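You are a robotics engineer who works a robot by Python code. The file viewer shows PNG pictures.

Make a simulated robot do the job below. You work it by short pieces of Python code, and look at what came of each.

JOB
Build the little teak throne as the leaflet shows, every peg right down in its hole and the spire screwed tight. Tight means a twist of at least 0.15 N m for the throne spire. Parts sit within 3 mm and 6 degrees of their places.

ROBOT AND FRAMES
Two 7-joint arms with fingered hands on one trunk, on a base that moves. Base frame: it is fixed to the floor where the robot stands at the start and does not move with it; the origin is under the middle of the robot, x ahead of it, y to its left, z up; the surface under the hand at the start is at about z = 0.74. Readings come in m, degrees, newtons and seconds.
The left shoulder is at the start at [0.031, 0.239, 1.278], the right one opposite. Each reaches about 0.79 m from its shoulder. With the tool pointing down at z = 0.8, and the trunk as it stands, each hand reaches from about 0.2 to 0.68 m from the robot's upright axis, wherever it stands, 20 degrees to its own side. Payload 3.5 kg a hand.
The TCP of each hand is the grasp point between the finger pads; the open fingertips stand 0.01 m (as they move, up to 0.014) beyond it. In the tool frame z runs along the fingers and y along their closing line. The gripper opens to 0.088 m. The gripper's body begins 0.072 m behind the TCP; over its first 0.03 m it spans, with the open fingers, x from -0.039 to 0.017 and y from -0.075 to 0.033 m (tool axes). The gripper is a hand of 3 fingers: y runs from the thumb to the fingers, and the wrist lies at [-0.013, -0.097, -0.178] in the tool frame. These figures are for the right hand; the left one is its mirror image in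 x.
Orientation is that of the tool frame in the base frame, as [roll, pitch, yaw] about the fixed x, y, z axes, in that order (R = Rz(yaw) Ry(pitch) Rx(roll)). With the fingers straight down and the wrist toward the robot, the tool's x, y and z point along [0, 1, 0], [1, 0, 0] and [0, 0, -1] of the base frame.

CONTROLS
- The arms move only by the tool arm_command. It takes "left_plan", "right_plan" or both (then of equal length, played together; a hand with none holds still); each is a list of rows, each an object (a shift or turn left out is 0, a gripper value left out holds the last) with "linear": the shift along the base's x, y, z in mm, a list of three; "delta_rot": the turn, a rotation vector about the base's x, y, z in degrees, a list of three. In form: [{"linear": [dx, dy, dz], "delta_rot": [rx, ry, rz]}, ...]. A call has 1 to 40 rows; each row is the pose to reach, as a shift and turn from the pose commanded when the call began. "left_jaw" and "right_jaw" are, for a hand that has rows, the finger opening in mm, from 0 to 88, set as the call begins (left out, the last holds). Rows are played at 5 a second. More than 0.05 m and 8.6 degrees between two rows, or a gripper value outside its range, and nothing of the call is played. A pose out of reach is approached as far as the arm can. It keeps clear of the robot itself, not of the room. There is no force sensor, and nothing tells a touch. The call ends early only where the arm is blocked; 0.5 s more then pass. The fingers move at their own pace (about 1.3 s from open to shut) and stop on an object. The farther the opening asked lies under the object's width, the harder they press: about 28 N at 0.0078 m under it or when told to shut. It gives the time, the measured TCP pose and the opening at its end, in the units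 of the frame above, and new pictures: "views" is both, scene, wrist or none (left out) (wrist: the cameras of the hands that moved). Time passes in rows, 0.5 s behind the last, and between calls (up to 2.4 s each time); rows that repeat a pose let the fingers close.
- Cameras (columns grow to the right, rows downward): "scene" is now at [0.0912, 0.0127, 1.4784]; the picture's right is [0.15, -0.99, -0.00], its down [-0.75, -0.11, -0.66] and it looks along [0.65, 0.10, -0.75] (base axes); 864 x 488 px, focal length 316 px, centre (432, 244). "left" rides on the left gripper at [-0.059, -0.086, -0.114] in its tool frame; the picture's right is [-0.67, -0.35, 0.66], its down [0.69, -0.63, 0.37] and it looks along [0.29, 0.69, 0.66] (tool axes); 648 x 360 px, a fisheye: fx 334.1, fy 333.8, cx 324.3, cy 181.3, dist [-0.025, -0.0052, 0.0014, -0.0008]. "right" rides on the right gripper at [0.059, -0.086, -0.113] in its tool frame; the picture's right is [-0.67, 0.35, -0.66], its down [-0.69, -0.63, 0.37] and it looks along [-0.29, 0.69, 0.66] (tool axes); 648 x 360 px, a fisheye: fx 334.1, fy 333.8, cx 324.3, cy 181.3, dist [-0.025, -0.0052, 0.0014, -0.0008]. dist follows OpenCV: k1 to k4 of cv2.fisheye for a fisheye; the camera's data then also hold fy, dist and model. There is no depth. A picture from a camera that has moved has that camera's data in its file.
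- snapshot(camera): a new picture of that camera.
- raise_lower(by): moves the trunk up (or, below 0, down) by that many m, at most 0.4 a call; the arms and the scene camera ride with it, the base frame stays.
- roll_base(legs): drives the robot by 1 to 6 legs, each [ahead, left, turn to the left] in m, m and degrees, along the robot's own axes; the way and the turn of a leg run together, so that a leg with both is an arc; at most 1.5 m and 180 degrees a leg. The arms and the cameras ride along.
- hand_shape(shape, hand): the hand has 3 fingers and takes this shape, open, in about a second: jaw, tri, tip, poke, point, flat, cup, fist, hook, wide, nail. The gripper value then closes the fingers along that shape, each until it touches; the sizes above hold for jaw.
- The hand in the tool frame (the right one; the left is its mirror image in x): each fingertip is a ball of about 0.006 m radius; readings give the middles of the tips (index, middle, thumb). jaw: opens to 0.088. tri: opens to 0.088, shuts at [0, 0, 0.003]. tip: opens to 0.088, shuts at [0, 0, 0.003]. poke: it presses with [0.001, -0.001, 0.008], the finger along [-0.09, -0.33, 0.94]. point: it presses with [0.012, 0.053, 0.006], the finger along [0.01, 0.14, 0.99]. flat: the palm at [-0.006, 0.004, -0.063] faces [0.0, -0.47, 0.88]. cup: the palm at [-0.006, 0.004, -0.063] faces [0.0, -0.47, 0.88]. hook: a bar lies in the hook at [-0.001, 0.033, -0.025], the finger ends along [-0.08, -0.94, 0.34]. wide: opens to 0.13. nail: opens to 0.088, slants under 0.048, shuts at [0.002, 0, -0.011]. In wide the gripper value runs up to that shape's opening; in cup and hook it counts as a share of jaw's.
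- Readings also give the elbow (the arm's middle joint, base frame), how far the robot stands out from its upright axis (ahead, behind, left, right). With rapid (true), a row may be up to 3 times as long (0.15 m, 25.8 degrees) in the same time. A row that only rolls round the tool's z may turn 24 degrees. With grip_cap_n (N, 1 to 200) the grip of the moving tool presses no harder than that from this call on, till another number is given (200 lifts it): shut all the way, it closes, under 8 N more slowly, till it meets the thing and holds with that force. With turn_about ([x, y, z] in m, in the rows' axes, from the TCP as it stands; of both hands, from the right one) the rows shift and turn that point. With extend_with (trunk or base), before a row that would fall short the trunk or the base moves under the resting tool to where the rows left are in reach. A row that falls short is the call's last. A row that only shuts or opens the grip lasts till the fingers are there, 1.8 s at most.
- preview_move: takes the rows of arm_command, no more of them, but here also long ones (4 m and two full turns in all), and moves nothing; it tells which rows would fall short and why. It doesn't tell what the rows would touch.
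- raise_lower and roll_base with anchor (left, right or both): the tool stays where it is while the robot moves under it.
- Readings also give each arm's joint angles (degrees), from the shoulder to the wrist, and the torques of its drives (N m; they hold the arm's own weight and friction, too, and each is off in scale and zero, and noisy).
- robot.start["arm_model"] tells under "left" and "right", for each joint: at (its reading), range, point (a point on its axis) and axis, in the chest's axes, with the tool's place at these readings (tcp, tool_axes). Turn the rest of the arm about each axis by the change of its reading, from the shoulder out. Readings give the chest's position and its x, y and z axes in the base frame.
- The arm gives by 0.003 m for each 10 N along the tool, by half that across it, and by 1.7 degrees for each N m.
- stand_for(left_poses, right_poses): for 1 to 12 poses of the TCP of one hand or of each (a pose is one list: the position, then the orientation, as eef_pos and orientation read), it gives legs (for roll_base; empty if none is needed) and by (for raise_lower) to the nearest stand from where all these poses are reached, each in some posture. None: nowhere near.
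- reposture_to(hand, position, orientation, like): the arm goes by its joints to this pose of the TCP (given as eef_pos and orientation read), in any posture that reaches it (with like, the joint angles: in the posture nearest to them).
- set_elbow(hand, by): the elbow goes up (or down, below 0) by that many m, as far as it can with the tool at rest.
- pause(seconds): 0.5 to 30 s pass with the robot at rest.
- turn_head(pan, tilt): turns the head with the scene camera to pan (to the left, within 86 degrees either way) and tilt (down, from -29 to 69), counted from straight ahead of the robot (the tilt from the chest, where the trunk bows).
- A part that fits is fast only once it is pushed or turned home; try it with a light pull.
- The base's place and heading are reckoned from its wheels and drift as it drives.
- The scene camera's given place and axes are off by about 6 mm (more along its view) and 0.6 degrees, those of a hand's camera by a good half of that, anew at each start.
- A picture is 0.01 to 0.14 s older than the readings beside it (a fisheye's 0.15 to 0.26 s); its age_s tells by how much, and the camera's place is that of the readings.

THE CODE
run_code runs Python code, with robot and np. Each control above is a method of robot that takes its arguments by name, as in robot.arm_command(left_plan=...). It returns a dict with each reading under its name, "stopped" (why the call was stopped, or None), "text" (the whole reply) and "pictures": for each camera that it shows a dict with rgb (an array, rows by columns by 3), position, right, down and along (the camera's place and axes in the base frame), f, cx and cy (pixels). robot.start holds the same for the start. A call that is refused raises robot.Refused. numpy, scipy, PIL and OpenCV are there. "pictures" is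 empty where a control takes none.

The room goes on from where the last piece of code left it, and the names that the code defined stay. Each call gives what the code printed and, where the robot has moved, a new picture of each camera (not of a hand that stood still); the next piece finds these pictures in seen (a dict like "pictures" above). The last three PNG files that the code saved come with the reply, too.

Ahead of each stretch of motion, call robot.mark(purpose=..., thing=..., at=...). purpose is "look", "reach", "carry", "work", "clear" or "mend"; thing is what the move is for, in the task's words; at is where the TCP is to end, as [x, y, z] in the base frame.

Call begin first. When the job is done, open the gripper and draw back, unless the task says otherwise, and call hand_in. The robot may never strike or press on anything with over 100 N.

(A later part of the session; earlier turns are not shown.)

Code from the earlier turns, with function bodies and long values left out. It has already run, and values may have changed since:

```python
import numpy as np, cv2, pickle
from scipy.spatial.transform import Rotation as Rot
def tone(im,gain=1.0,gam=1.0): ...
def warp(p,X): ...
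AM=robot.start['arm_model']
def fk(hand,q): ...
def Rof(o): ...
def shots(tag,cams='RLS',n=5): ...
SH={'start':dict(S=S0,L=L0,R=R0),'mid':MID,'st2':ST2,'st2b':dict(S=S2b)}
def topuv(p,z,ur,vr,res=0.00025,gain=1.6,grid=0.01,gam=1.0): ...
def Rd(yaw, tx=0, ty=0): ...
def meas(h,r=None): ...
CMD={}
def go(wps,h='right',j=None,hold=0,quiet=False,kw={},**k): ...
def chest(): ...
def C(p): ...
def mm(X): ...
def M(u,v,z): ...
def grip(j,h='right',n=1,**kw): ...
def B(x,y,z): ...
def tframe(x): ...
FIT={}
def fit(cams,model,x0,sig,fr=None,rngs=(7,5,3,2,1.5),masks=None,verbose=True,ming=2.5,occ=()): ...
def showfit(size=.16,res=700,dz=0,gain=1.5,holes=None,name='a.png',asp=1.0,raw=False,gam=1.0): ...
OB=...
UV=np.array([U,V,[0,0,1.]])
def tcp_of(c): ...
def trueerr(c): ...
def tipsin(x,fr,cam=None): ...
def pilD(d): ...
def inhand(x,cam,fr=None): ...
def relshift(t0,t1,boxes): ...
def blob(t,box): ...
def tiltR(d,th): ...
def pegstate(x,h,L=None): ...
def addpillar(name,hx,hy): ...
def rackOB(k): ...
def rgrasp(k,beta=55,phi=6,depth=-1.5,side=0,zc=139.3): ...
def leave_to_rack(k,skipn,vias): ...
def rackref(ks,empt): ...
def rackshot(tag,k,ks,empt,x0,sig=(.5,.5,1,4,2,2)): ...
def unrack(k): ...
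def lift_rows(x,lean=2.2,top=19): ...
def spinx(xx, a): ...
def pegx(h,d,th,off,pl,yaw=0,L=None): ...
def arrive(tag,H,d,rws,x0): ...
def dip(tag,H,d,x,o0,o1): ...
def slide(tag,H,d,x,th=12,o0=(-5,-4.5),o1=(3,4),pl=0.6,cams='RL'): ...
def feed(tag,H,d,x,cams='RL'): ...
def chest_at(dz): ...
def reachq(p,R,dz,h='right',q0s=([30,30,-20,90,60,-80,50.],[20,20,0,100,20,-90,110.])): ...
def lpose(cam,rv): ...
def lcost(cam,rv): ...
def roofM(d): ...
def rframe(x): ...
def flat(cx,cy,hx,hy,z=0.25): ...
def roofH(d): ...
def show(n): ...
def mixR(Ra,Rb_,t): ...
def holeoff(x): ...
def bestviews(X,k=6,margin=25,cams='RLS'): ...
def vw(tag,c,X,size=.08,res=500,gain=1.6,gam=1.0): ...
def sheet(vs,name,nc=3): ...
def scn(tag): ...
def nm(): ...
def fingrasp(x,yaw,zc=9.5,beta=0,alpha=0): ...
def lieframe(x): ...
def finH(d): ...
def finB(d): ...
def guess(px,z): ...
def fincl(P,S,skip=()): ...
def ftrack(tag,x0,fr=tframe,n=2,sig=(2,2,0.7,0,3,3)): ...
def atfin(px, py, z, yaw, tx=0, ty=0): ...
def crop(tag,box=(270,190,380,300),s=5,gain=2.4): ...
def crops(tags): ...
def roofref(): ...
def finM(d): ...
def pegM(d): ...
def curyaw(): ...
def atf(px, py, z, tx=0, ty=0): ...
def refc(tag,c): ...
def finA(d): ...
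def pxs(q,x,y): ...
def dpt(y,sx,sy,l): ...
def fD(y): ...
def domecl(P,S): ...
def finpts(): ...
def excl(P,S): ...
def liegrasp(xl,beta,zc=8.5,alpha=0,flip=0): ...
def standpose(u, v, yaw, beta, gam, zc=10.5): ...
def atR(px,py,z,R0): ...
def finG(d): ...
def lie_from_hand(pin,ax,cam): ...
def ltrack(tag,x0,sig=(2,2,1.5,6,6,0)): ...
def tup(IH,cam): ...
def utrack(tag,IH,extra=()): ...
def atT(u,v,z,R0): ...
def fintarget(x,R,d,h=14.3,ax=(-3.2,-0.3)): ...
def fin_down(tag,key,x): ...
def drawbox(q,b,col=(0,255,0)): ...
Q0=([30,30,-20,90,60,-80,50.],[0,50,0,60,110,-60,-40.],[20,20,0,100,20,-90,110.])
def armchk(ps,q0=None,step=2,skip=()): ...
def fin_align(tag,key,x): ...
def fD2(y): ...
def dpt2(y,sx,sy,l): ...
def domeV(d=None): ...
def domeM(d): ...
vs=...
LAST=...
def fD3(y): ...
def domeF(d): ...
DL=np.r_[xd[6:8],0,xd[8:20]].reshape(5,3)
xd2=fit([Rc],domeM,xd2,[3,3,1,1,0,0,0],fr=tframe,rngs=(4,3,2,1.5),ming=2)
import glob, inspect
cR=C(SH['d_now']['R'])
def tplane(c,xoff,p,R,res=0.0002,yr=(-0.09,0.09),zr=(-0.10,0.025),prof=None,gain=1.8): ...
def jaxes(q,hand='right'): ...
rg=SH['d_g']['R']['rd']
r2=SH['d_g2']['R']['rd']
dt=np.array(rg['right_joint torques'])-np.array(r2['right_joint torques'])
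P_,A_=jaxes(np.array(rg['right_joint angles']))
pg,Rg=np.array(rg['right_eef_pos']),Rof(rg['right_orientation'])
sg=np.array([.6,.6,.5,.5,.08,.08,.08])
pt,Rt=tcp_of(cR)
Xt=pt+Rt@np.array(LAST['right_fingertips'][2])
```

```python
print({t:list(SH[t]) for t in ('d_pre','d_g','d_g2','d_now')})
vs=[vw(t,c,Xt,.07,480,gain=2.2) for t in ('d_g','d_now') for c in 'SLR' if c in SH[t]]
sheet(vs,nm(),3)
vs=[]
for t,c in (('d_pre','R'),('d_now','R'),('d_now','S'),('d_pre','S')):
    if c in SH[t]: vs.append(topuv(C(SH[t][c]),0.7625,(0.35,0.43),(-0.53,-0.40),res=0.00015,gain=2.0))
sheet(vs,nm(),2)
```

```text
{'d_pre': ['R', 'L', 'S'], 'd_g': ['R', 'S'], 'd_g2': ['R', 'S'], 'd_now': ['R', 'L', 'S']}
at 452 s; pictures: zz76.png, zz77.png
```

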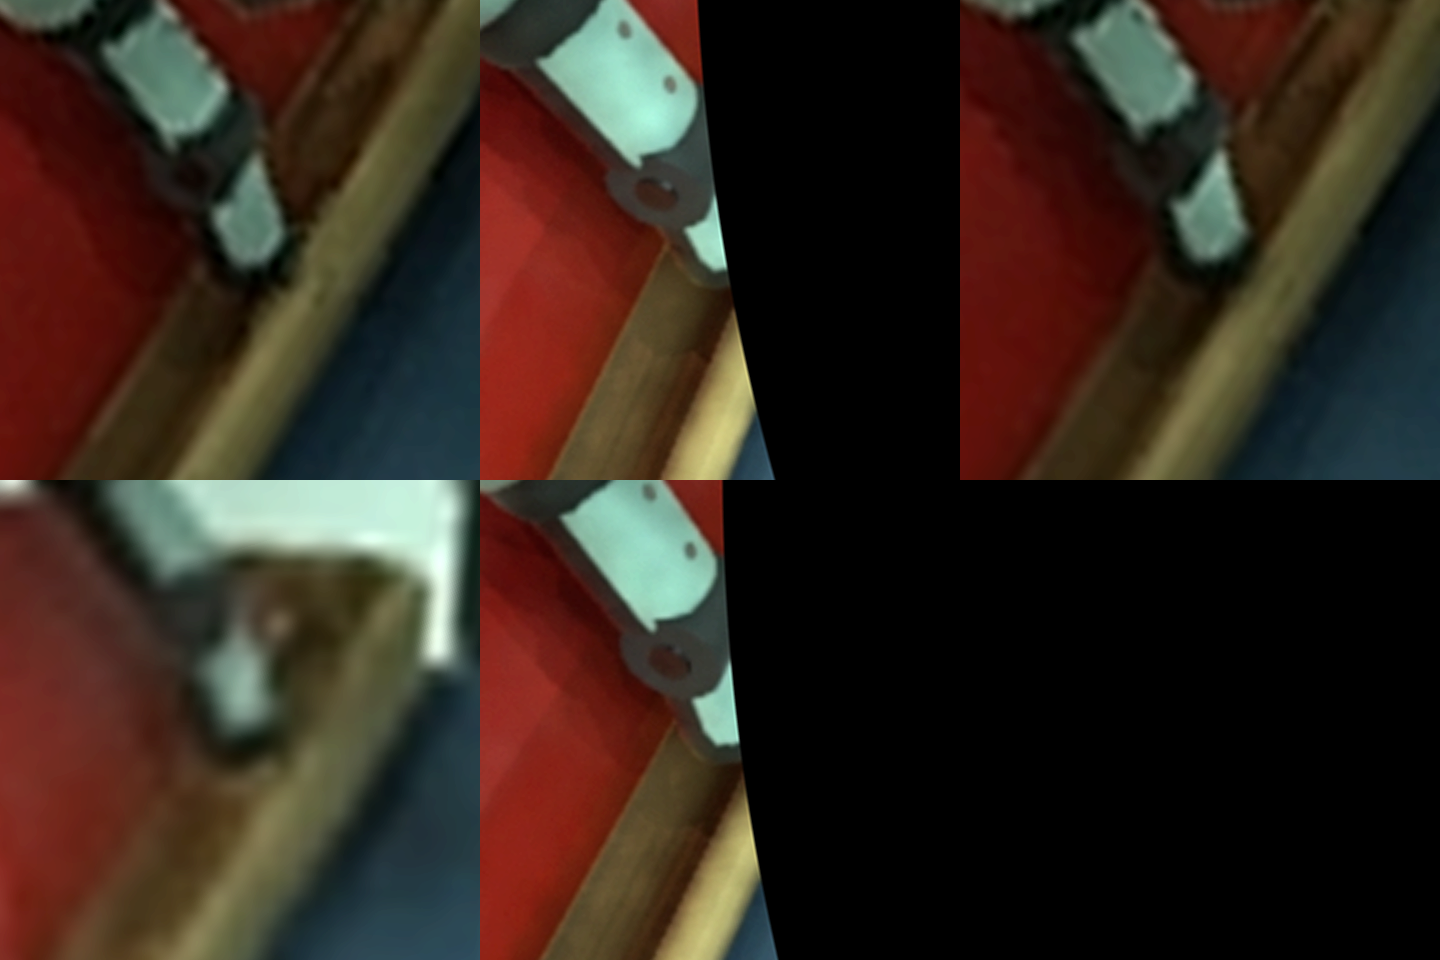

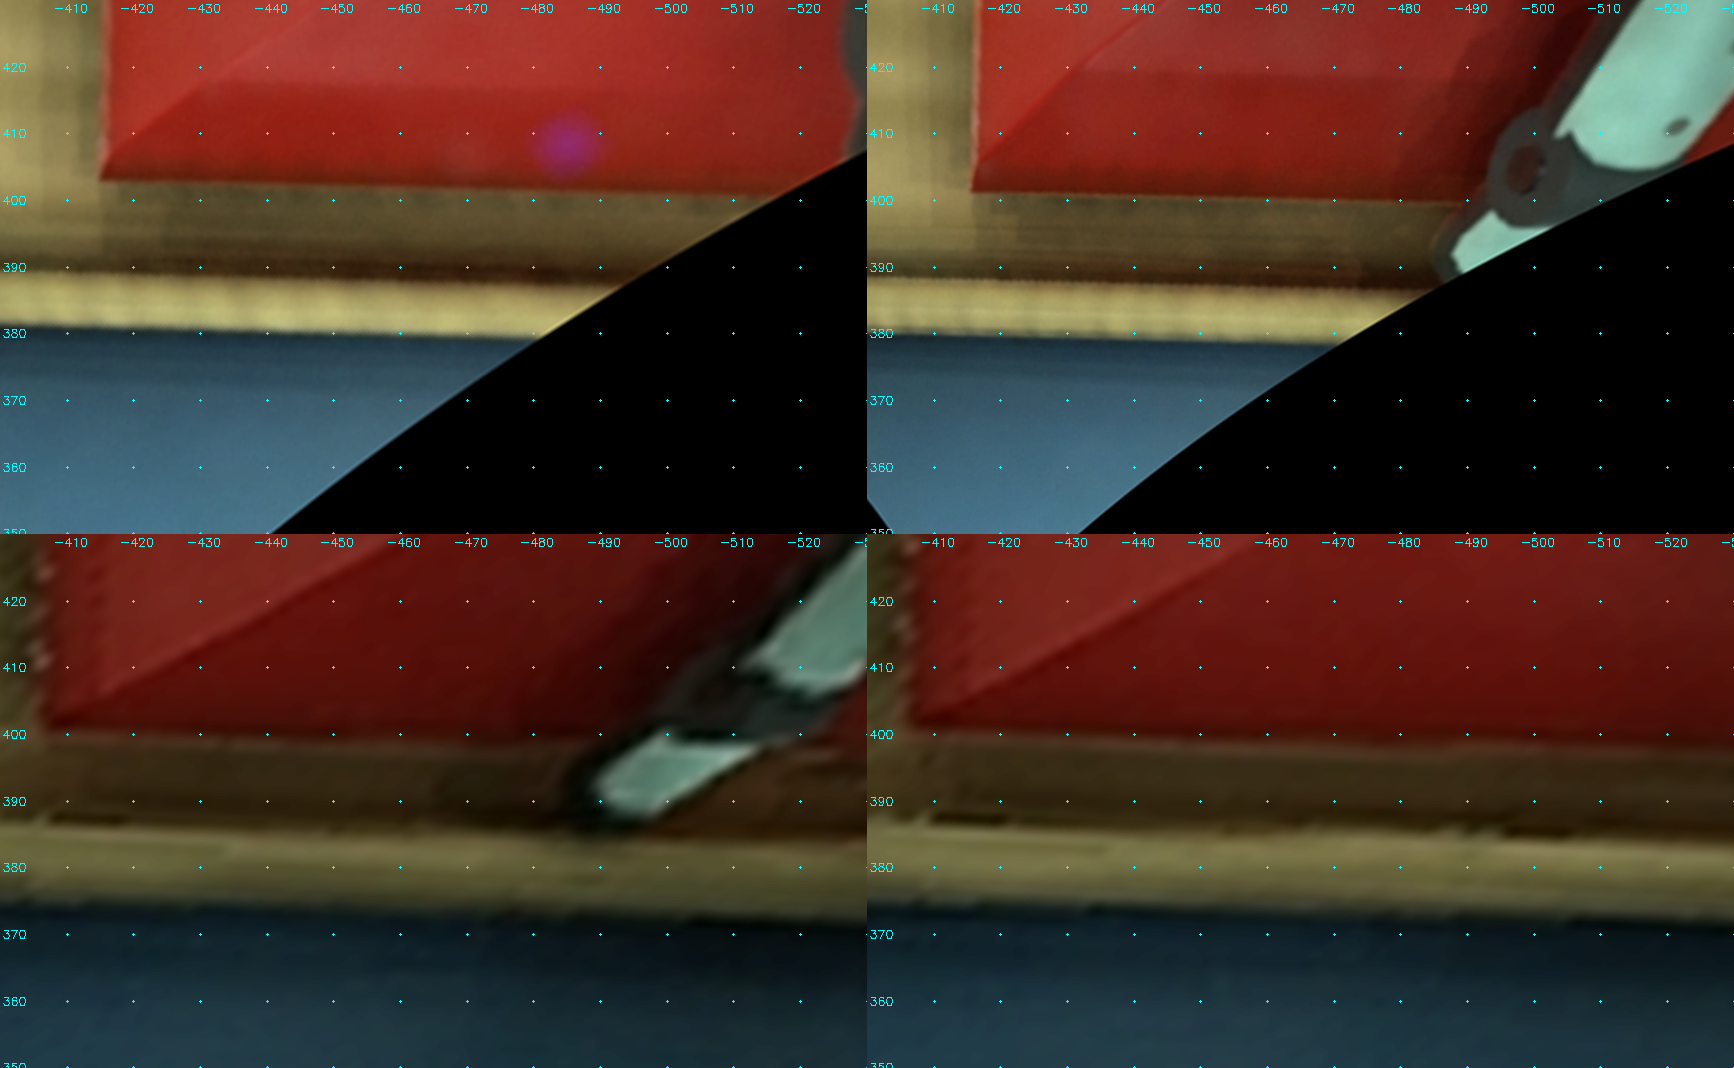

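```python
print(AM['right']['range'])
for yaw in (0,15,30):
  print('yaw',yaw)
  for u in (460,500,540,570):
    print(u,[reachq(M(u,v,z),Rd(yaw),-0.22,q0s=Q0) for v,z in ((-490,800),(-440,880),(-380,940),(-300,990),(-200,1005),(-100,1005),(0,1005),(62,1005))])
print(OB.keys())
```

```text
[[-66.0, 170.0], [-23.0, 147.0], [-147.0, 147.0], [2.0, 144.0], [-164.0, 164.0], [-164.0, 164.0], [-172.0, 172.0]]
yaw 0
460 [' 21', ' 11', '  4', '  2', '  2', '  2', ' 14', ' 15']
500 [' 27', ' 17', ' 11', '  8', '  7', '  8', ' 20', ' 21']
540 [' 33', ' 24', ' 18', ' 16', ' 14', ' 16', ' 27', ' 28']
570 [' 39', ' 30', ' 24', ' 22', ' 19', ' 22', ' 32', ' 31']
yaw 15
460 [' 26', ' 16', '  8', '  4', '  2', '  2', ' 11', ' 21']
500 [' 32', ' 22', ' 15', ' 11', '  8', '  8', ' 18', ' 27']
540 [' 39', ' 29', ' 22', ' 18', ' 15', ' 16', ' 25', ' 34']
570 [' 45', ' 35', ' 28', ' 24', ' 21', ' 22', ' 31', ' 34']
yaw 30
460 [' 32', ' 21', ' 13', '  8', '  3', '  2', ' 11', ' 20']
500 [' 38', ' 28', ' 20', ' 15', ' 10', '  9', ' 17', ' 26']
540 [' 46', ' 35', ' 28', ' 22', ' 18', ' 17', ' 25', ' 33']
570 [' 52', ' 41', ' 34', ' 28', ' 24', ' 24', ' 31', ' 39']
dict_keys(['table', 'tray', 'wall', 'crest1', 'crest2', 'crest3', 'crest4', 'spire', 'base', 'seat', 'back', 'railR', 'railFR', 'railFL', 'railL', 'PBR', 'GBR', 'PBL', 'GBL', 'PFL', 'GFL', 'PFR', 'GFR', 'roof', 'post', 'stud', 'rimF', 'rest1', 'finFL', 'rest2', 'rimL', 'rimR', 'finFR', 'rest3', 'rest4', 'rack1', 'rack2', 'rack3', 'rimB', 'finBL', 'finBR'])
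at 452 s; pictures: none, as the robot has not moved
```

```python
OB['rimF'],CMD['right'][0]
print(OB['rimF'])
Rg_=Rd(-1.35,tx=0.0)
# check sign: want thumb lower, fingers higher
for tx in (-0.7,0.7):
    R_=Rd(-1.35,tx); print(tx,(R_@np.array([0,-55,0]))[2].round(2))
```

```text
([377, -363, 754.0], [5, 228, 14.0], -1.35)
-0.7 -0.67
0.7 0.67
at 452 s; pictures: none, as the robot has not moved
```

```python
OB['rimF']=([385.5,-363,754.0],[4.5,228,8.5],-1.35)
Rg_=Rd(-1.35,-0.6); pg_=M(451.6,-491.6,756.4)
robot.mark(purpose="reach",thing="dome",at=pg_.tolist())
t0=np.array(LAST['right_joint torques'])
go([(pg_,Rg_)],j=103,n=3,kw=dict(grip_cap_n=200))
print(np.array(LAST['right_joint torques'])-t0,LAST['right_fingertips'])
o=shots('d_g3','RS',3); cR=C(o['R']); trueerr(cR); tipsin(xd2,tframe,cR)
```

```text
right at [ 449.5 -490.5  763.2] err uvz [-2.1  1.1  6.8] rot [-1.   1.  -0.4] w 0.0941 q [-10, 21, 68, 124, 87, -112, 23] elb [ 0.128 -0.41   0.79 ]
[ 0.3  -1.98 -2.62 -2.78 -0.17  0.07 -0.1 ] [[0.0051, 0.047, 0.001], [-0.0083, 0.0505, -0.0003], [0.0, -0.0567, -0.0026]]
true tcp - cmd [-1.5 -0.7  6.3] [-0.56  1.57 -0.28]
tips in part frame [[44.9, 5.8, 8.8], [48.4, -7.6, 10.2], [-58.7, 1.4, 14.2]]
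at 453 s; pictures: scene, right
```

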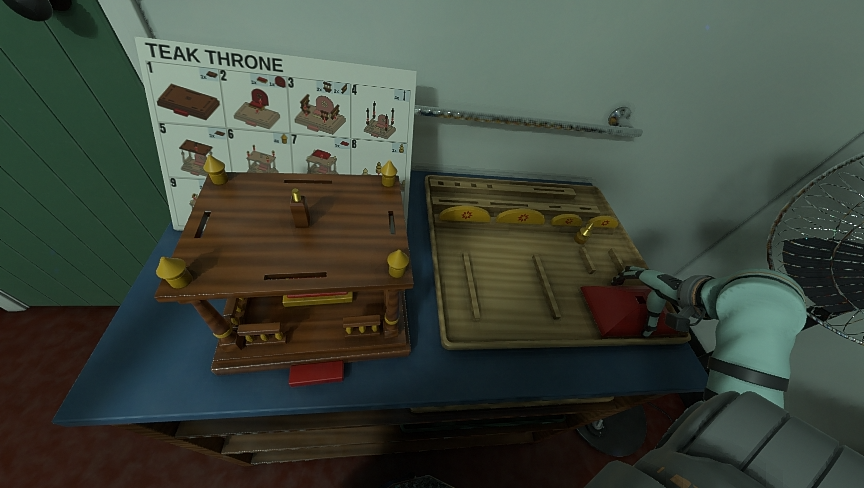

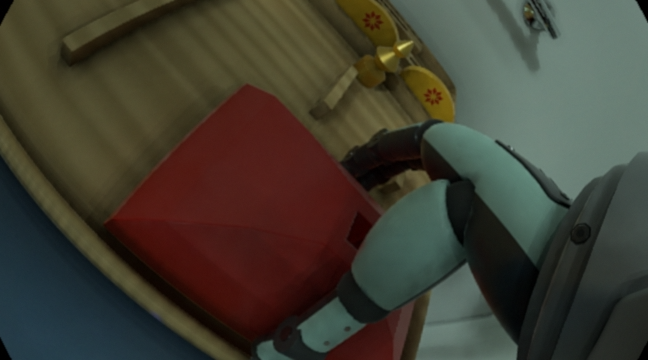

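```python
print(LAST['text'])
o=shots('d_g3','RLS',4); cR=C(o['R']); cL=C(o['L']); cS=C(o['S'])
x0=xd2.copy(); x0[0]-=5
xd3=fit([cR],domeM,x0,[5,3,2,3,2,2,0],fr=tframe,rngs=(9,7,5,3,2,1.5))
showfit(.22,700,20,name=nm(),raw=False)
tipsin(xd3,tframe,cR)
pD,RD=tframe(xd3)
prof=np.array([pD+RD@np.array([s*a,0,z])/1000 for s,L in((1,DL),(-1,DL[::-1])) for a,b,z in L])
pt,Rt=tcp_of(cR)
sheet([tplane(cL,0,pt,Rt,prof=prof),tplane(cS,0,pt,Rt,prof=prof)],nm(),2)
```

```text
time: 453.3
left_eef_pos: [0.2126, 0.4049, 0.9989]
left_orientation: [150.1, 25.5, 84.5]
left_gripper_width: 0.0879
left_shape: jaw
left_fingertips: [[-0.0053, 0.0486, 0.0018], [0.0088, 0.0491, 0.0031], [0.0009, -0.0493, 0.0007]]
left_joint angles: [43.0, 41.3, 16.9, 125.0, 120.0, -100.0, 45.3]
left_joint torques: [8.96, 5.97, 1.84, 0.91, 0.12, 0.43, -0.06]
left_elbow: [-0.1002, 0.4222, 0.8515]
right_eef_pos: [0.6045, -0.278, 0.7632]
right_orientation: [-179.3, 0.6, 111.1]
right_gripper_width: 0.0941
right_shape: wide
right_fingertips: [[0.0051, 0.047, 0.001], [-0.0083, 0.0505, -0.0003], [0.0, -0.0567, -0.0026]]
right_joint angles: [-10.4, 21.1, 68.4, 124.0, 86.6, -111.5, 23.3]
right_joint torques: [-2.74, 5.18, 0.75, 0.61, -0.04, 0.39, 0.04]
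right_elbow: [0.2771, -0.3287, 0.7897]
right joints allow a turn about the tool's z of: [210.0, -260.0]
trunk travel left (down, up): [-0.13, 0.324]
robot x, y, heading: [0.0251, -0.0509, 47.3]
stands out: [0.522, 0.262, 0.491, 0.624]
chest position: [0.0573, -0.0134, 1.0441]
chest axes: [[0.653, 0.7058, -0.2745], [-0.7344, 0.6787, -0.0021], [0.1848, 0.203, 0.9616]]
head pan, tilt: [-32.0, 37.0]
fit [444.53, -494.04, 748.41, -0.14, 3.74, 0.48, 7.75] 
 sd [0.08, 0.04, 0.1, 0.08, 0.1, 0.2, 0.0] [(275, 0.3)]
tips in part frame [[52.5, 6.4, 12.5], [55.7, -6.9, 14.8], [-51.2, 4.4, 17.2]]
at 453 s; pictures: zz78.png, zz79.png
```

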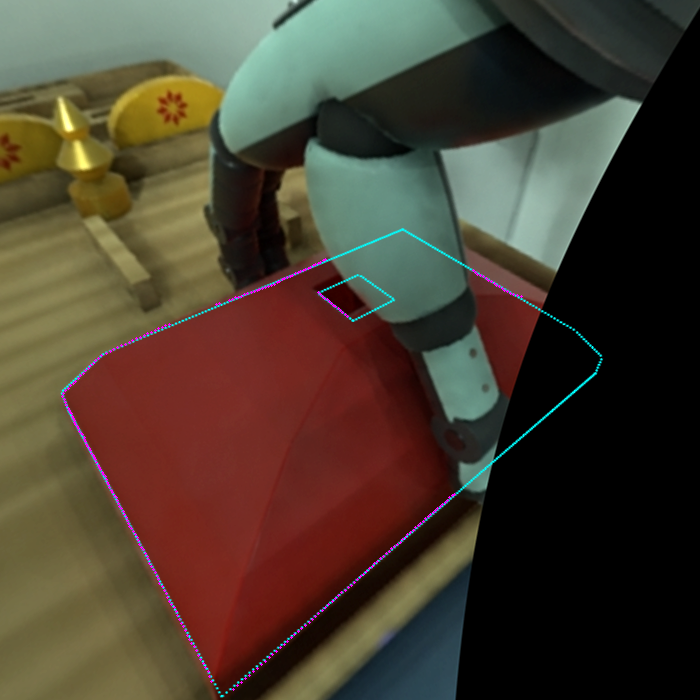

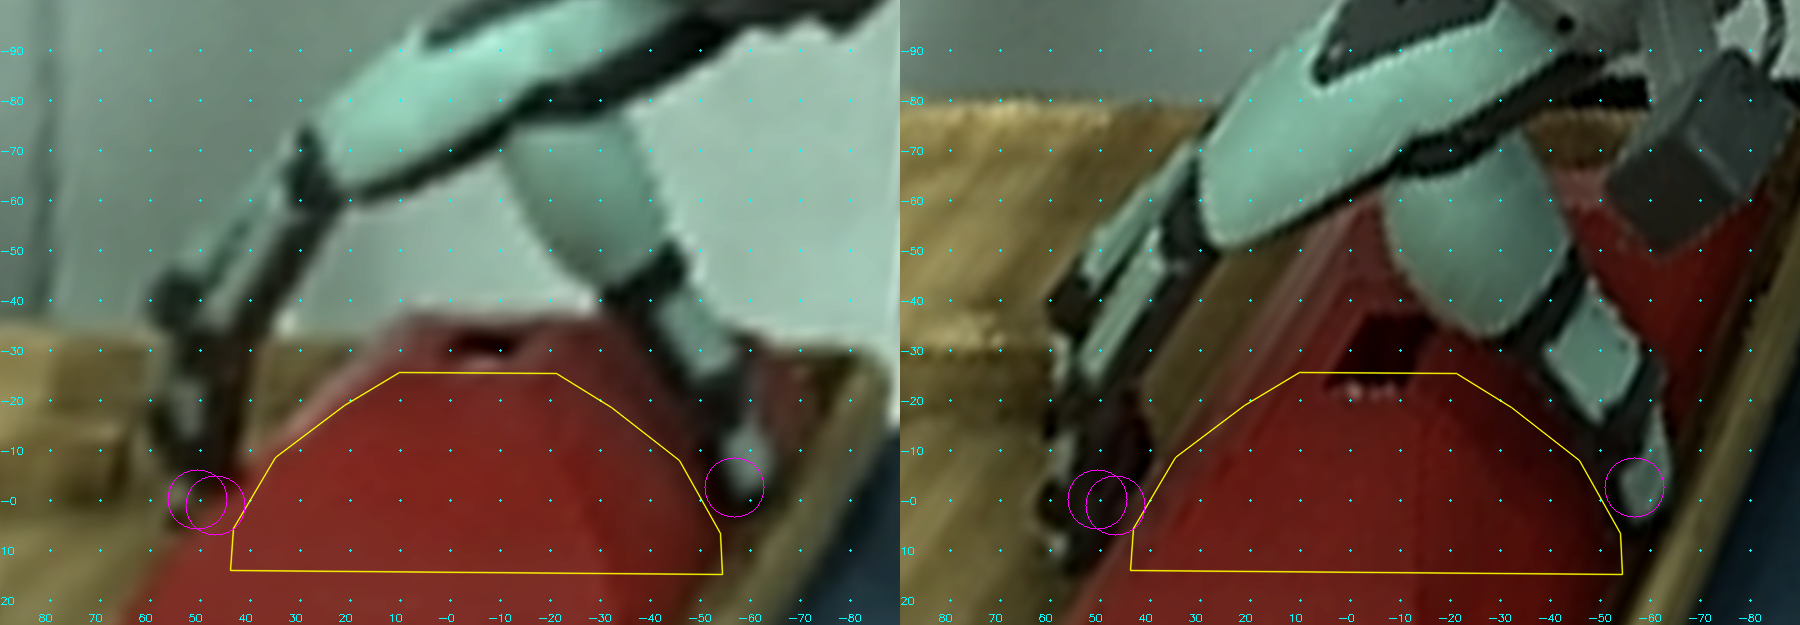

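```python
x0=xd2.copy(); x0[0]-=6
for cams in ([cR],[cS],[cL],[cR,cS,cL]):
    xd3=fit(cams,domeM,x0,[5,3,3,3,3,5,0],fr=tframe,rngs=(5,4,3,2,1.5))
X=M(450,-492.6,770)
sheet([vw(t,c,X,.22,640,gain=2.0) for t in ('d_now','d_g3') for c in 'RSL'],nm(),3)
```

```text
fit [449.3, -493.73, 747.66, -0.45, -0.43, -0.48, 7.75] 
 sd [0.13, 0.04, 0.13, 0.07, 0.18, 0.18, 0.0] [(233, 0.25)]
fit [444.25, -493.8, 751.44, -0.48, -0.33, 0.1, 7.75] 
 sd [0.86, 1.71, 1.54, 0.49, 0.7, 0.56, 0.0] [(93, 0.19)]
fit [441.9, -493.78, 752.59, -2.89, 0.16, 0.79, 7.75] 
 sd [1.01, 2.69, 1.12, 0.78, 0.55, 0.83, 0.0] [(58, 0.28)]
fit [444.0, -494.13, 752.42, -0.36, -0.0, 0.57, 7.75] 
 sd [0.07, 0.03, 0.11, 0.06, 0.12, 0.11, 0.0] [(277, 0.13), (100, 0.42), (52, 0.28)]
at 453 s; pictures: zz80.png
```

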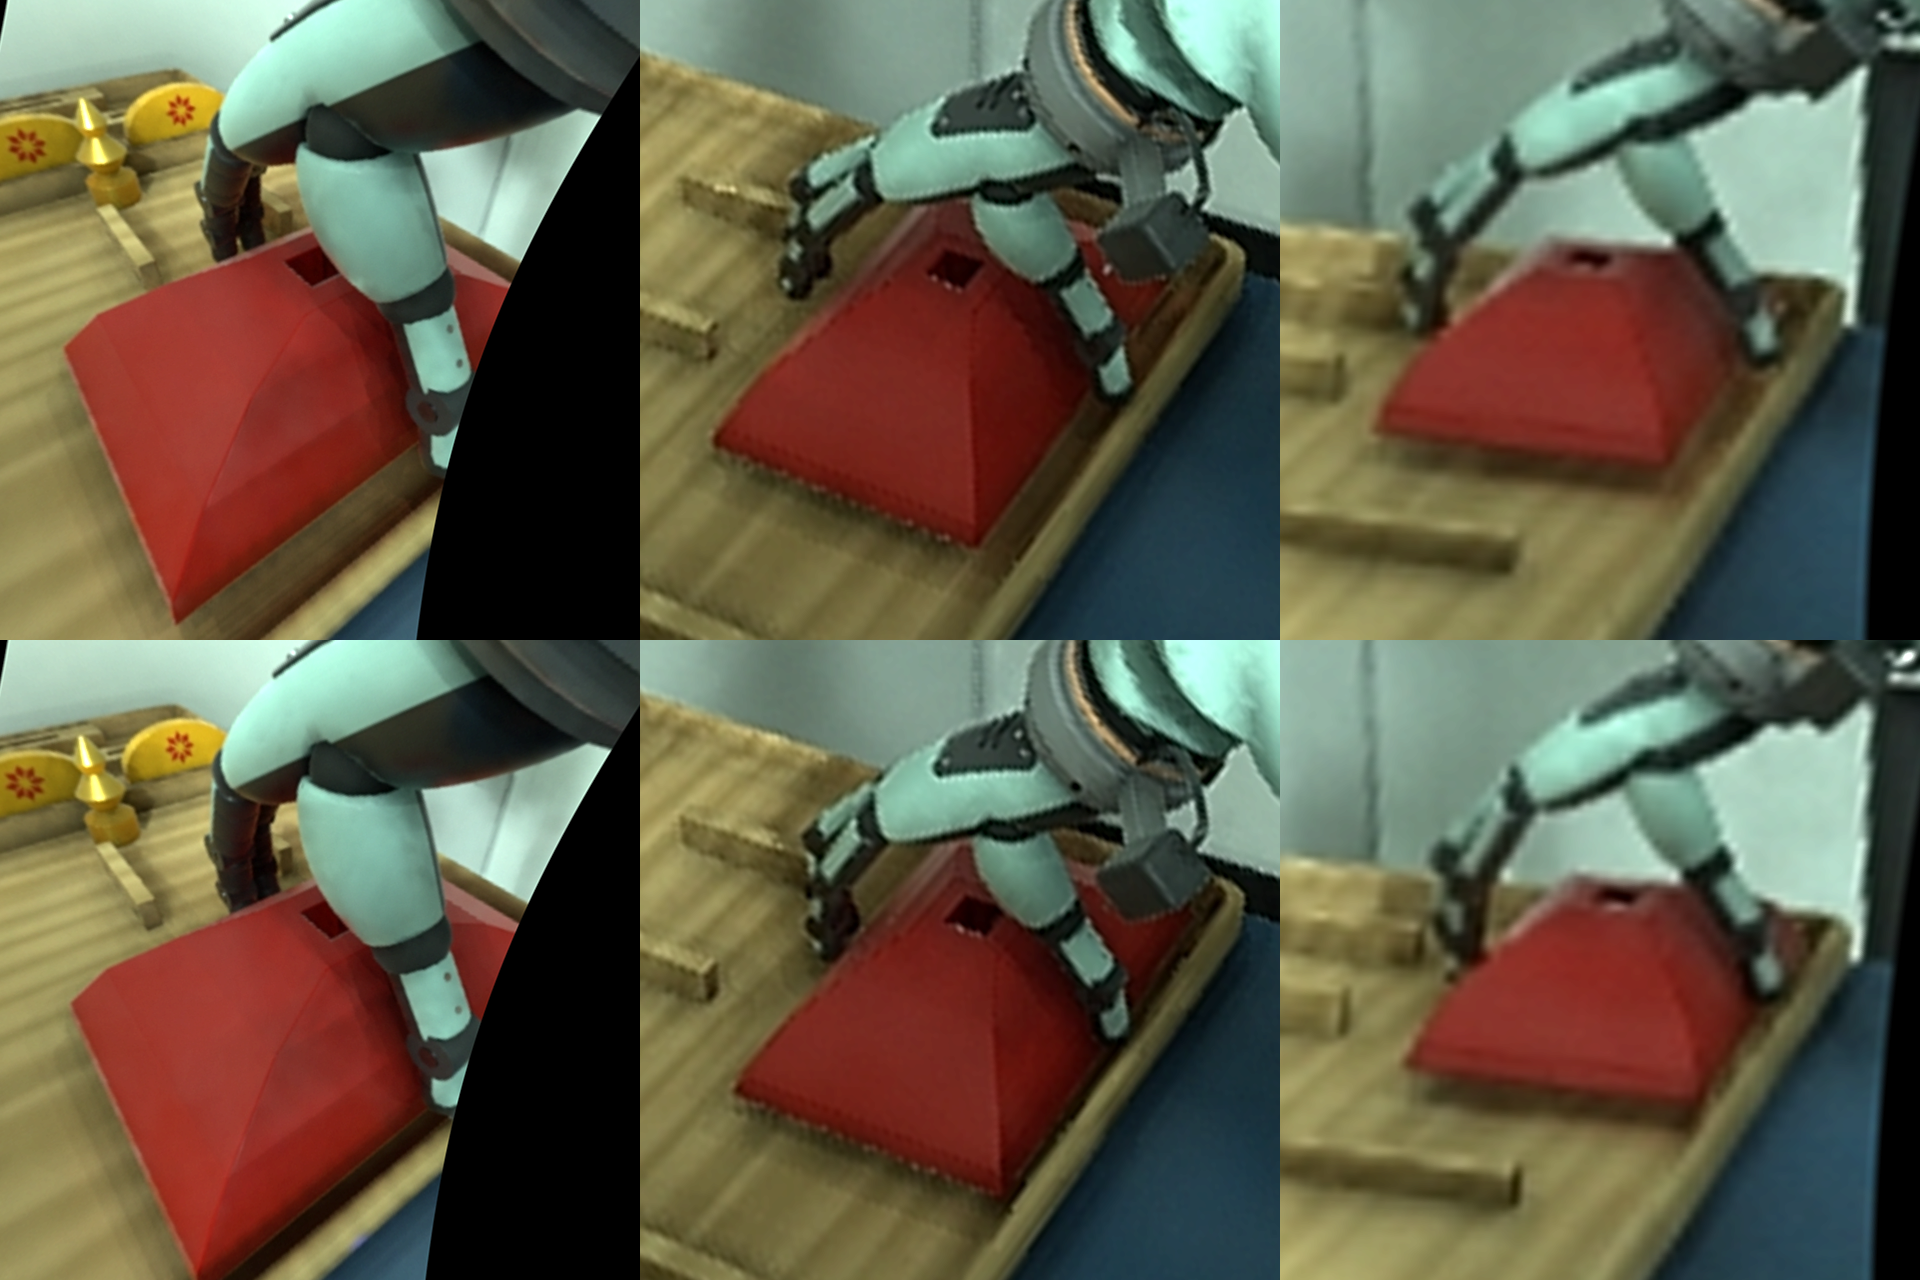

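```python
import linecache
tipsin(xd3,tframe,cR)
ks=[k for k in linecache.cache if k.startswith('code')]
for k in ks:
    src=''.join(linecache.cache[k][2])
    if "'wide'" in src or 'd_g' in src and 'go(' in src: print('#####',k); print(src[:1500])
```

```text
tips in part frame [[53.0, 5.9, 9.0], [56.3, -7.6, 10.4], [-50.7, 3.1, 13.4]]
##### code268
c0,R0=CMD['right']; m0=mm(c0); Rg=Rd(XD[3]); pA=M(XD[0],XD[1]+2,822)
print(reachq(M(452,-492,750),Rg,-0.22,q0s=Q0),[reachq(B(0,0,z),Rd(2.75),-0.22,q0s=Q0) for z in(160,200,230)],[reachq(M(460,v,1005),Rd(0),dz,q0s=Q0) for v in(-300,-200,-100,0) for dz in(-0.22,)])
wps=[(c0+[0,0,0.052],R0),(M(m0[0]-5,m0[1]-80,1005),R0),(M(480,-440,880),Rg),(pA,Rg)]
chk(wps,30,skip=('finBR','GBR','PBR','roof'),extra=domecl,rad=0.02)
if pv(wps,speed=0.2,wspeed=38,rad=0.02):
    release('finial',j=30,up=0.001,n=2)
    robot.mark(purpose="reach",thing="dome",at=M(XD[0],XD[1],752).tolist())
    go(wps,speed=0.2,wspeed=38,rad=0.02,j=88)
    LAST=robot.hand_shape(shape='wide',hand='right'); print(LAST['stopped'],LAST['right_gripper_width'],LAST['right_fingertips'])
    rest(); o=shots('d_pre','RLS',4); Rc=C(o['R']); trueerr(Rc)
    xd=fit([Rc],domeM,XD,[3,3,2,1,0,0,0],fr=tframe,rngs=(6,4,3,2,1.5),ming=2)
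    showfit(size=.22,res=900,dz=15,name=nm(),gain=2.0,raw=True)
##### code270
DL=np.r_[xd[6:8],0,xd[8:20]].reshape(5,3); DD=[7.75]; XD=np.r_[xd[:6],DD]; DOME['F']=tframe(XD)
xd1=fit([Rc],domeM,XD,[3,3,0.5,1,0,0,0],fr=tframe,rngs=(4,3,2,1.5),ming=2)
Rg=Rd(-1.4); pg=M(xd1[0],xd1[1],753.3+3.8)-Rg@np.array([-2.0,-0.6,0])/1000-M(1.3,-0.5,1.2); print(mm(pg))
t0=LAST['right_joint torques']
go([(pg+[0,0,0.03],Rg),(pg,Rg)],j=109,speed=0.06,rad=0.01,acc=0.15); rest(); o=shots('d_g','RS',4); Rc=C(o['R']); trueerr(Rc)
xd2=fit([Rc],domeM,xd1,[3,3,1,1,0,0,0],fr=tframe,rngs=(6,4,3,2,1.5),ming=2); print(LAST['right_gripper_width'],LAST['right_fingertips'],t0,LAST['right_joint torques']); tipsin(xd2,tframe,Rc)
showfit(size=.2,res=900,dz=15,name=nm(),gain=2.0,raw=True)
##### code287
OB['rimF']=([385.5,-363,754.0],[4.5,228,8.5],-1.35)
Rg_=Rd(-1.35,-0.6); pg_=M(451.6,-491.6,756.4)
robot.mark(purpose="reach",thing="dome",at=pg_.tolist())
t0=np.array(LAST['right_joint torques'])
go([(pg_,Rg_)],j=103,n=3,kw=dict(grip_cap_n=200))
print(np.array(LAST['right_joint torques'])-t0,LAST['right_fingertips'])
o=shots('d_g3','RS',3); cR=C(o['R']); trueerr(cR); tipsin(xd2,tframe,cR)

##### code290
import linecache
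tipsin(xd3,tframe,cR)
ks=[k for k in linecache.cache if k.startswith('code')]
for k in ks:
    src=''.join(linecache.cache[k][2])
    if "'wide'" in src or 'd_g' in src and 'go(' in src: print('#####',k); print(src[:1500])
at 453 s; pictures: none, as the robot has not moved
```

```python
robot.mark(purpose="carry",thing="dome",at=B(0,0,168).tolist())
grip(0,grip_cap_n=200); print(LAST['right_fingertips'],LAST['right_joint torques'])
pm,Rm=meas('right')
p1=pm+M(3,0,10)
go([(pm+M(0.5,0,2),Rm),(p1,Rm)],speed=0.03,rad=0.003,n=4); print(LAST['right_fingertips'],LAST['right_joint torques'])
def dtrack(tag,x0,fr=tframe,cams='R',n=2,sig=(2,2,2,2,2,3),rngs=(5,4,3,2,1.5)):
    o=shots(tag,cams,n); cs=[C(o[c]) for c in cams]
    x=fit(cs,domeM,x0,list(sig)+[0],fr=fr,rngs=rngs); print('inhand',inhand(x,cs[0],fr)); tipsin(x,fr,cs[0]); return x
print('before',inhand(xd3,cR,tframe))
x0=xd3.copy(); x0[:3]+=[3,0,9]
xd4=dtrack('d_l1',x0,cams='RSL')
```

```text
right at [ 452.7 -491.   762.7] err uvz [1.1 0.6 6.3] rot [-0.9  1.  -0.3] w 0.09 q [-10, 21, 68, 124, 87, -111, 23] elb [ 0.132 -0.41   0.79 ]
[[0.0049, 0.0448, 0.0024], [-0.0089, 0.0445, 0.003], [0.0, -0.0589, -0.0036]] [-3.8, 4.69, 1.32, 0.72, -0.1, -0.01, -0.05]
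right at [ 456.3 -490.2  777.1] err uvz [0.6 0.8 4.4] rot [-0.3  0.1 -0. ] w 0.0747 q [-11, 24, 68, 124, 88, -113, 26] elb [ 0.137 -0.423  0.796]
[[0.0049, 0.0402, 0.0037], [-0.0088, 0.0409, 0.0035], [-0.0003, -0.0495, 0.0011]] [-2.94, 5.48, 1.98, 1.54, -0.26, -0.03, 0.08]
before (array([-1.9, -5.8, 10.4]), array([-0.4 ,  0.58, -1.28]))
fit [449.21, -492.82, 760.18, -0.39, -6.43, 0.19, 7.75] 
 sd [0.08, 0.04, 0.13, 0.08, 0.13, 0.26, 0.0] [(192, 0.3), (71, 0.31), (38, 0.36)]
inhand (array([-2.4, -7.4, 17. ]), array([-0.65, -5.71, -0.96]))
tips in part frame [[47.8, 5.2, 13.3], [48.3, -8.5, 12.2], [-41.9, 1.2, 16.5]]
at 456 s; pictures: scene, right
```

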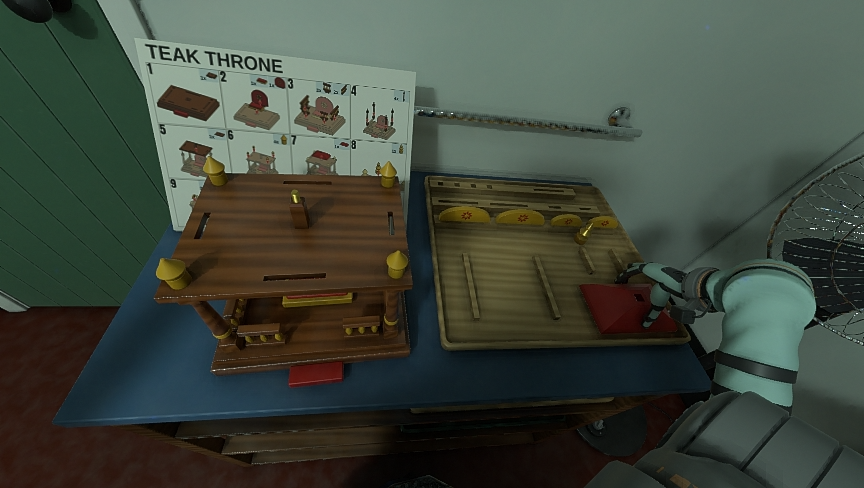

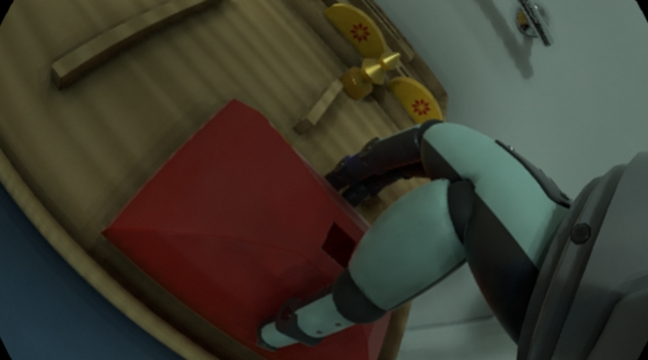

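```python
o=SH['d_l1']; cR=C(o['R']); cL=C(o['L']); cS=C(o['S'])
x0=xd3.copy(); x0[0]=449; x0[4:6]=0
for cams in ([cS],[cL]):
    x=fit(cams,domeM,x0,[5,3,1,3,1,1,0],fr=tframe,rngs=(5,4,3,2,1.5))
x0[:4]=[FIT['x'][0],-494,752.3,-0.4]
xd4=fit([cR],domeM,x0,[5,3,0.5,3,0.3,0.3,0],fr=tframe,rngs=(9,7,5,4,3,2,1.5))
xd4=fit([cR,cS,cL],domeM,xd4,[5,3,3,3,3,5,0],fr=tframe,rngs=(3,2,1.5))
showfit(.22,640,20,name=nm(),raw=True,gain=2)
tipsin(xd4,tframe,cR)
```

```text
fit [449.78, -493.16, 752.25, -0.09, -0.18, -0.42, 7.75] 
 sd [0.45, 0.94, 0.84, 0.29, 0.45, 0.53, 0.0] [(120, 0.22)]
fit [449.65, -493.21, 751.94, 0.51, -0.37, -0.25, 7.75] 
 sd [0.71, 2.09, 0.77, 0.6, 0.49, 0.65, 0.0] [(58, 0.17)]
fit [450.62, -492.57, 751.79, -0.29, 0.3, 0.72, 7.75] 
 sd [0.06, 0.04, 0.1, 0.06, 0.11, 0.14, 0.0] [(318, 0.21)]
fit [450.51, -492.59, 751.28, -0.23, 0.78, 1.53, 7.75] 
 sd [0.06, 0.04, 0.09, 0.06, 0.12, 0.1, 0.0] [(329, 0.19), (112, 0.55), (55, 0.5)]
tips in part frame [[46.0, 6.6, 22.6], [46.4, -7.1, 23.1], [-43.8, 3.3, 24.1]]
at 456 s; pictures: zz81.png
```

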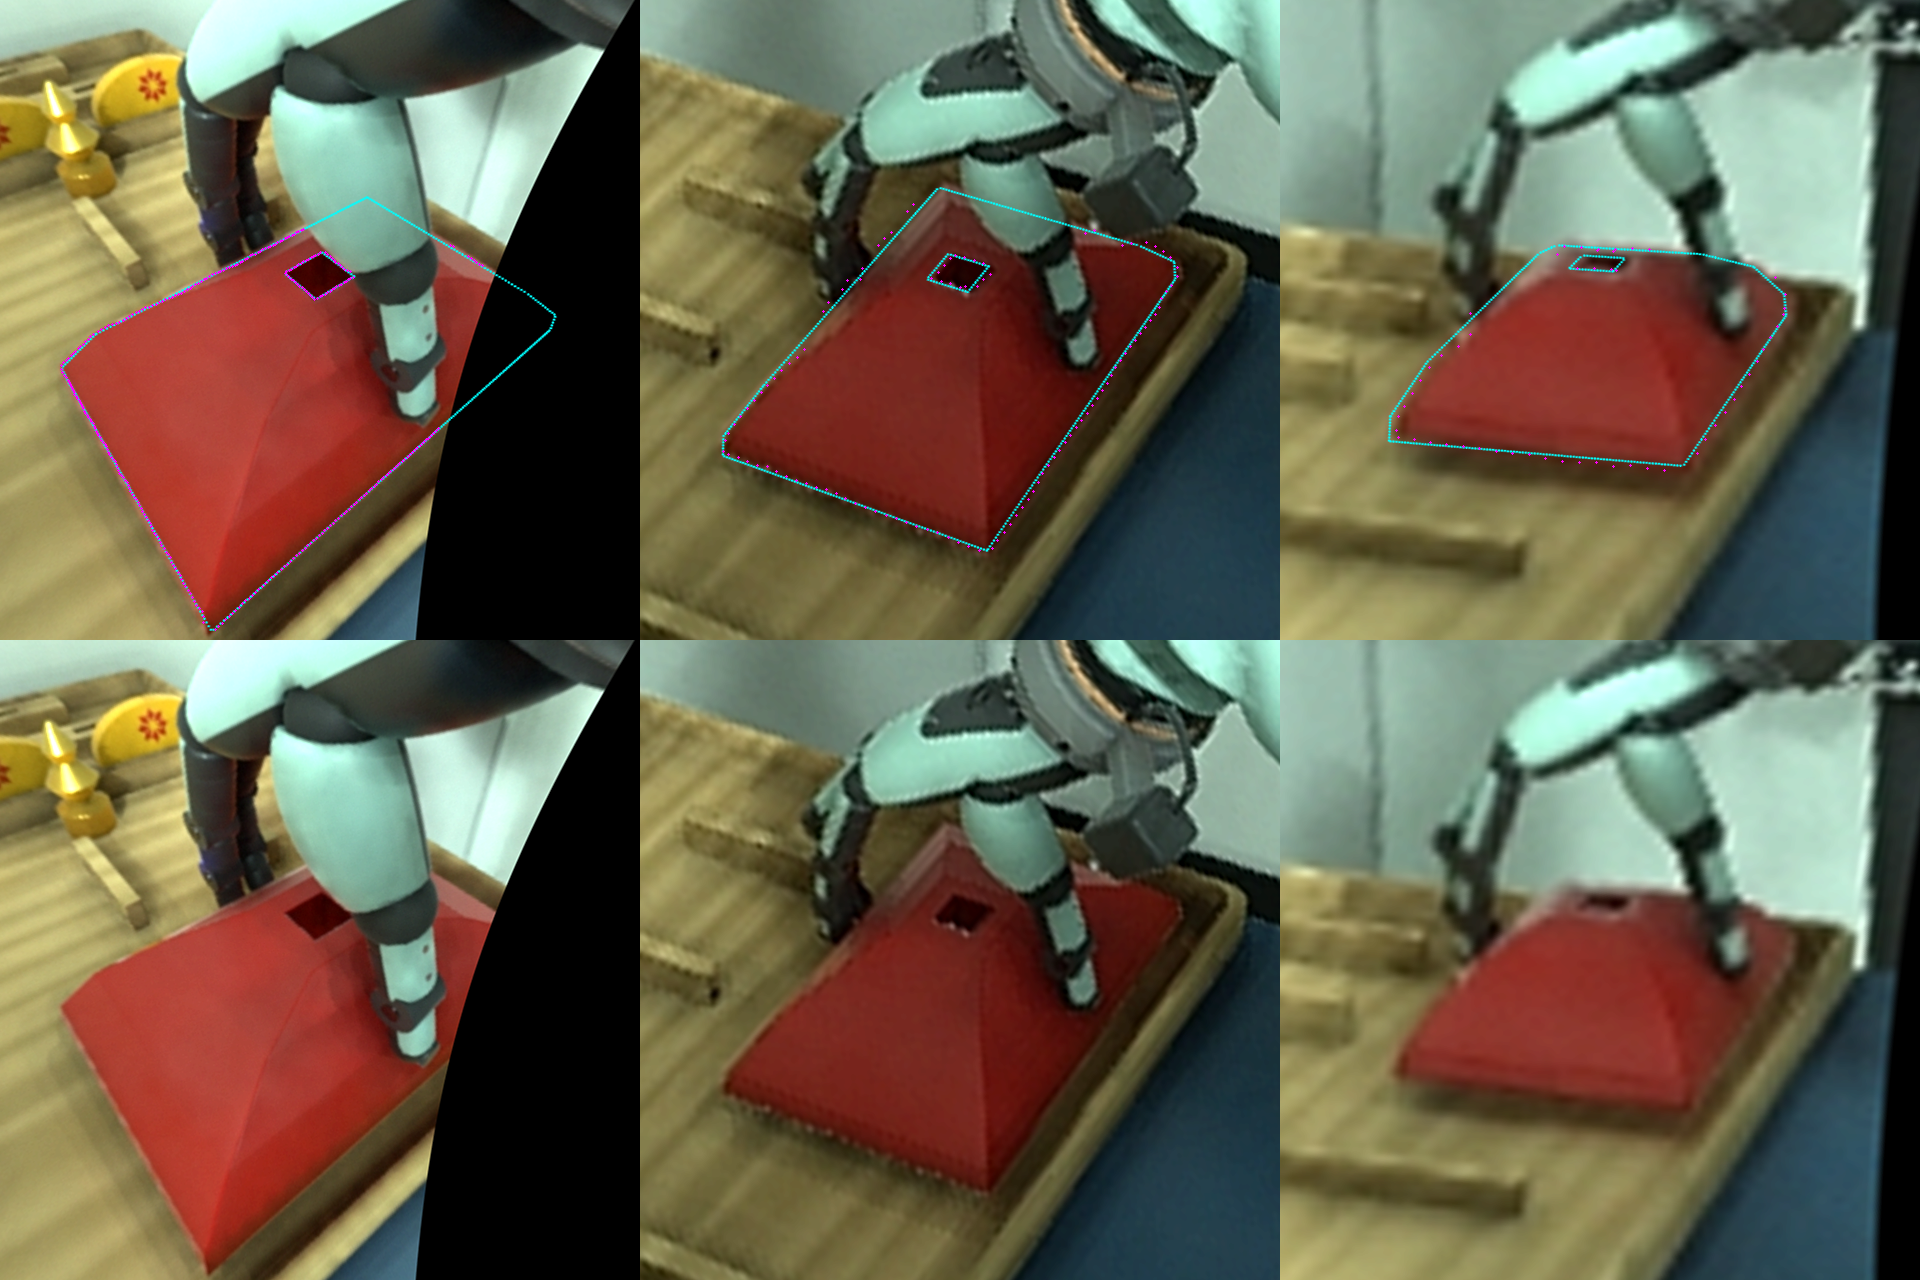

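```python
def thumbview(tag,c,zt=5,res=0.0001,gain=2.4,xoff=0):
    cam=C(SH[tag][c]); r=SH[tag][c]['rd']; p,R=tcp_of(C(SH[tag]['R'])); t=np.array(r['right_fingertips'][2])
    yr=(t[1]-0.015,t[1]+0.045); zr=(t[2]-0.055,t[2]+0.012)
    ys=np.arange(yr[1],yr[0],-res); zs=np.arange(zr[0],zr[1],res)
    X=p+xoff*R[:,0]+ys[None,:,None]*R[:,1]+zs[:,None,None]*R[:,2]
    im=tone(warp(cam,X),gain,0.8).copy(); f=lambda y,z:(int(round((yr[1]-y)/res)),int(round((z-zr[0])/res)))
    cv2.polylines(im,[np.array([f(t[1]+(54-a)/1000,t[2]+(zt-z)/1000) for a,b,z in DL])],False,(255,255,0),1,cv2.LINE_AA)
    cv2.circle(im,f(t[1],t[2]),int(0.0055/res),(255,0,255),1)
    for dy in range(-10,41,10):
        for dz in range(-50,11,10): cv2.circle(im,f(t[1]+dy/1000,t[2]+dz/1000),2,(0,255,255),-1)
    return im
sheet([thumbview(t,c) for c in 'LS' for t in('d_now','d_g3','d_l1')],nm(),3)
print(OB['rest3'],OB['rest4'],OB['rest1'],OB['rest2'])
```

```text
([557, -534, 752.25], [31, 4.5, 5.75], -1.35) ([559, -460, 752.25], [31, 4.5, 5.75], -1.35) ([504, -347, 752.25], [69, 4.5, 5.75], -1.35) ([506, -197, 752.25], [69, 4.5, 5.75], -1.35)
at 456 s; pictures: zz82.png
```

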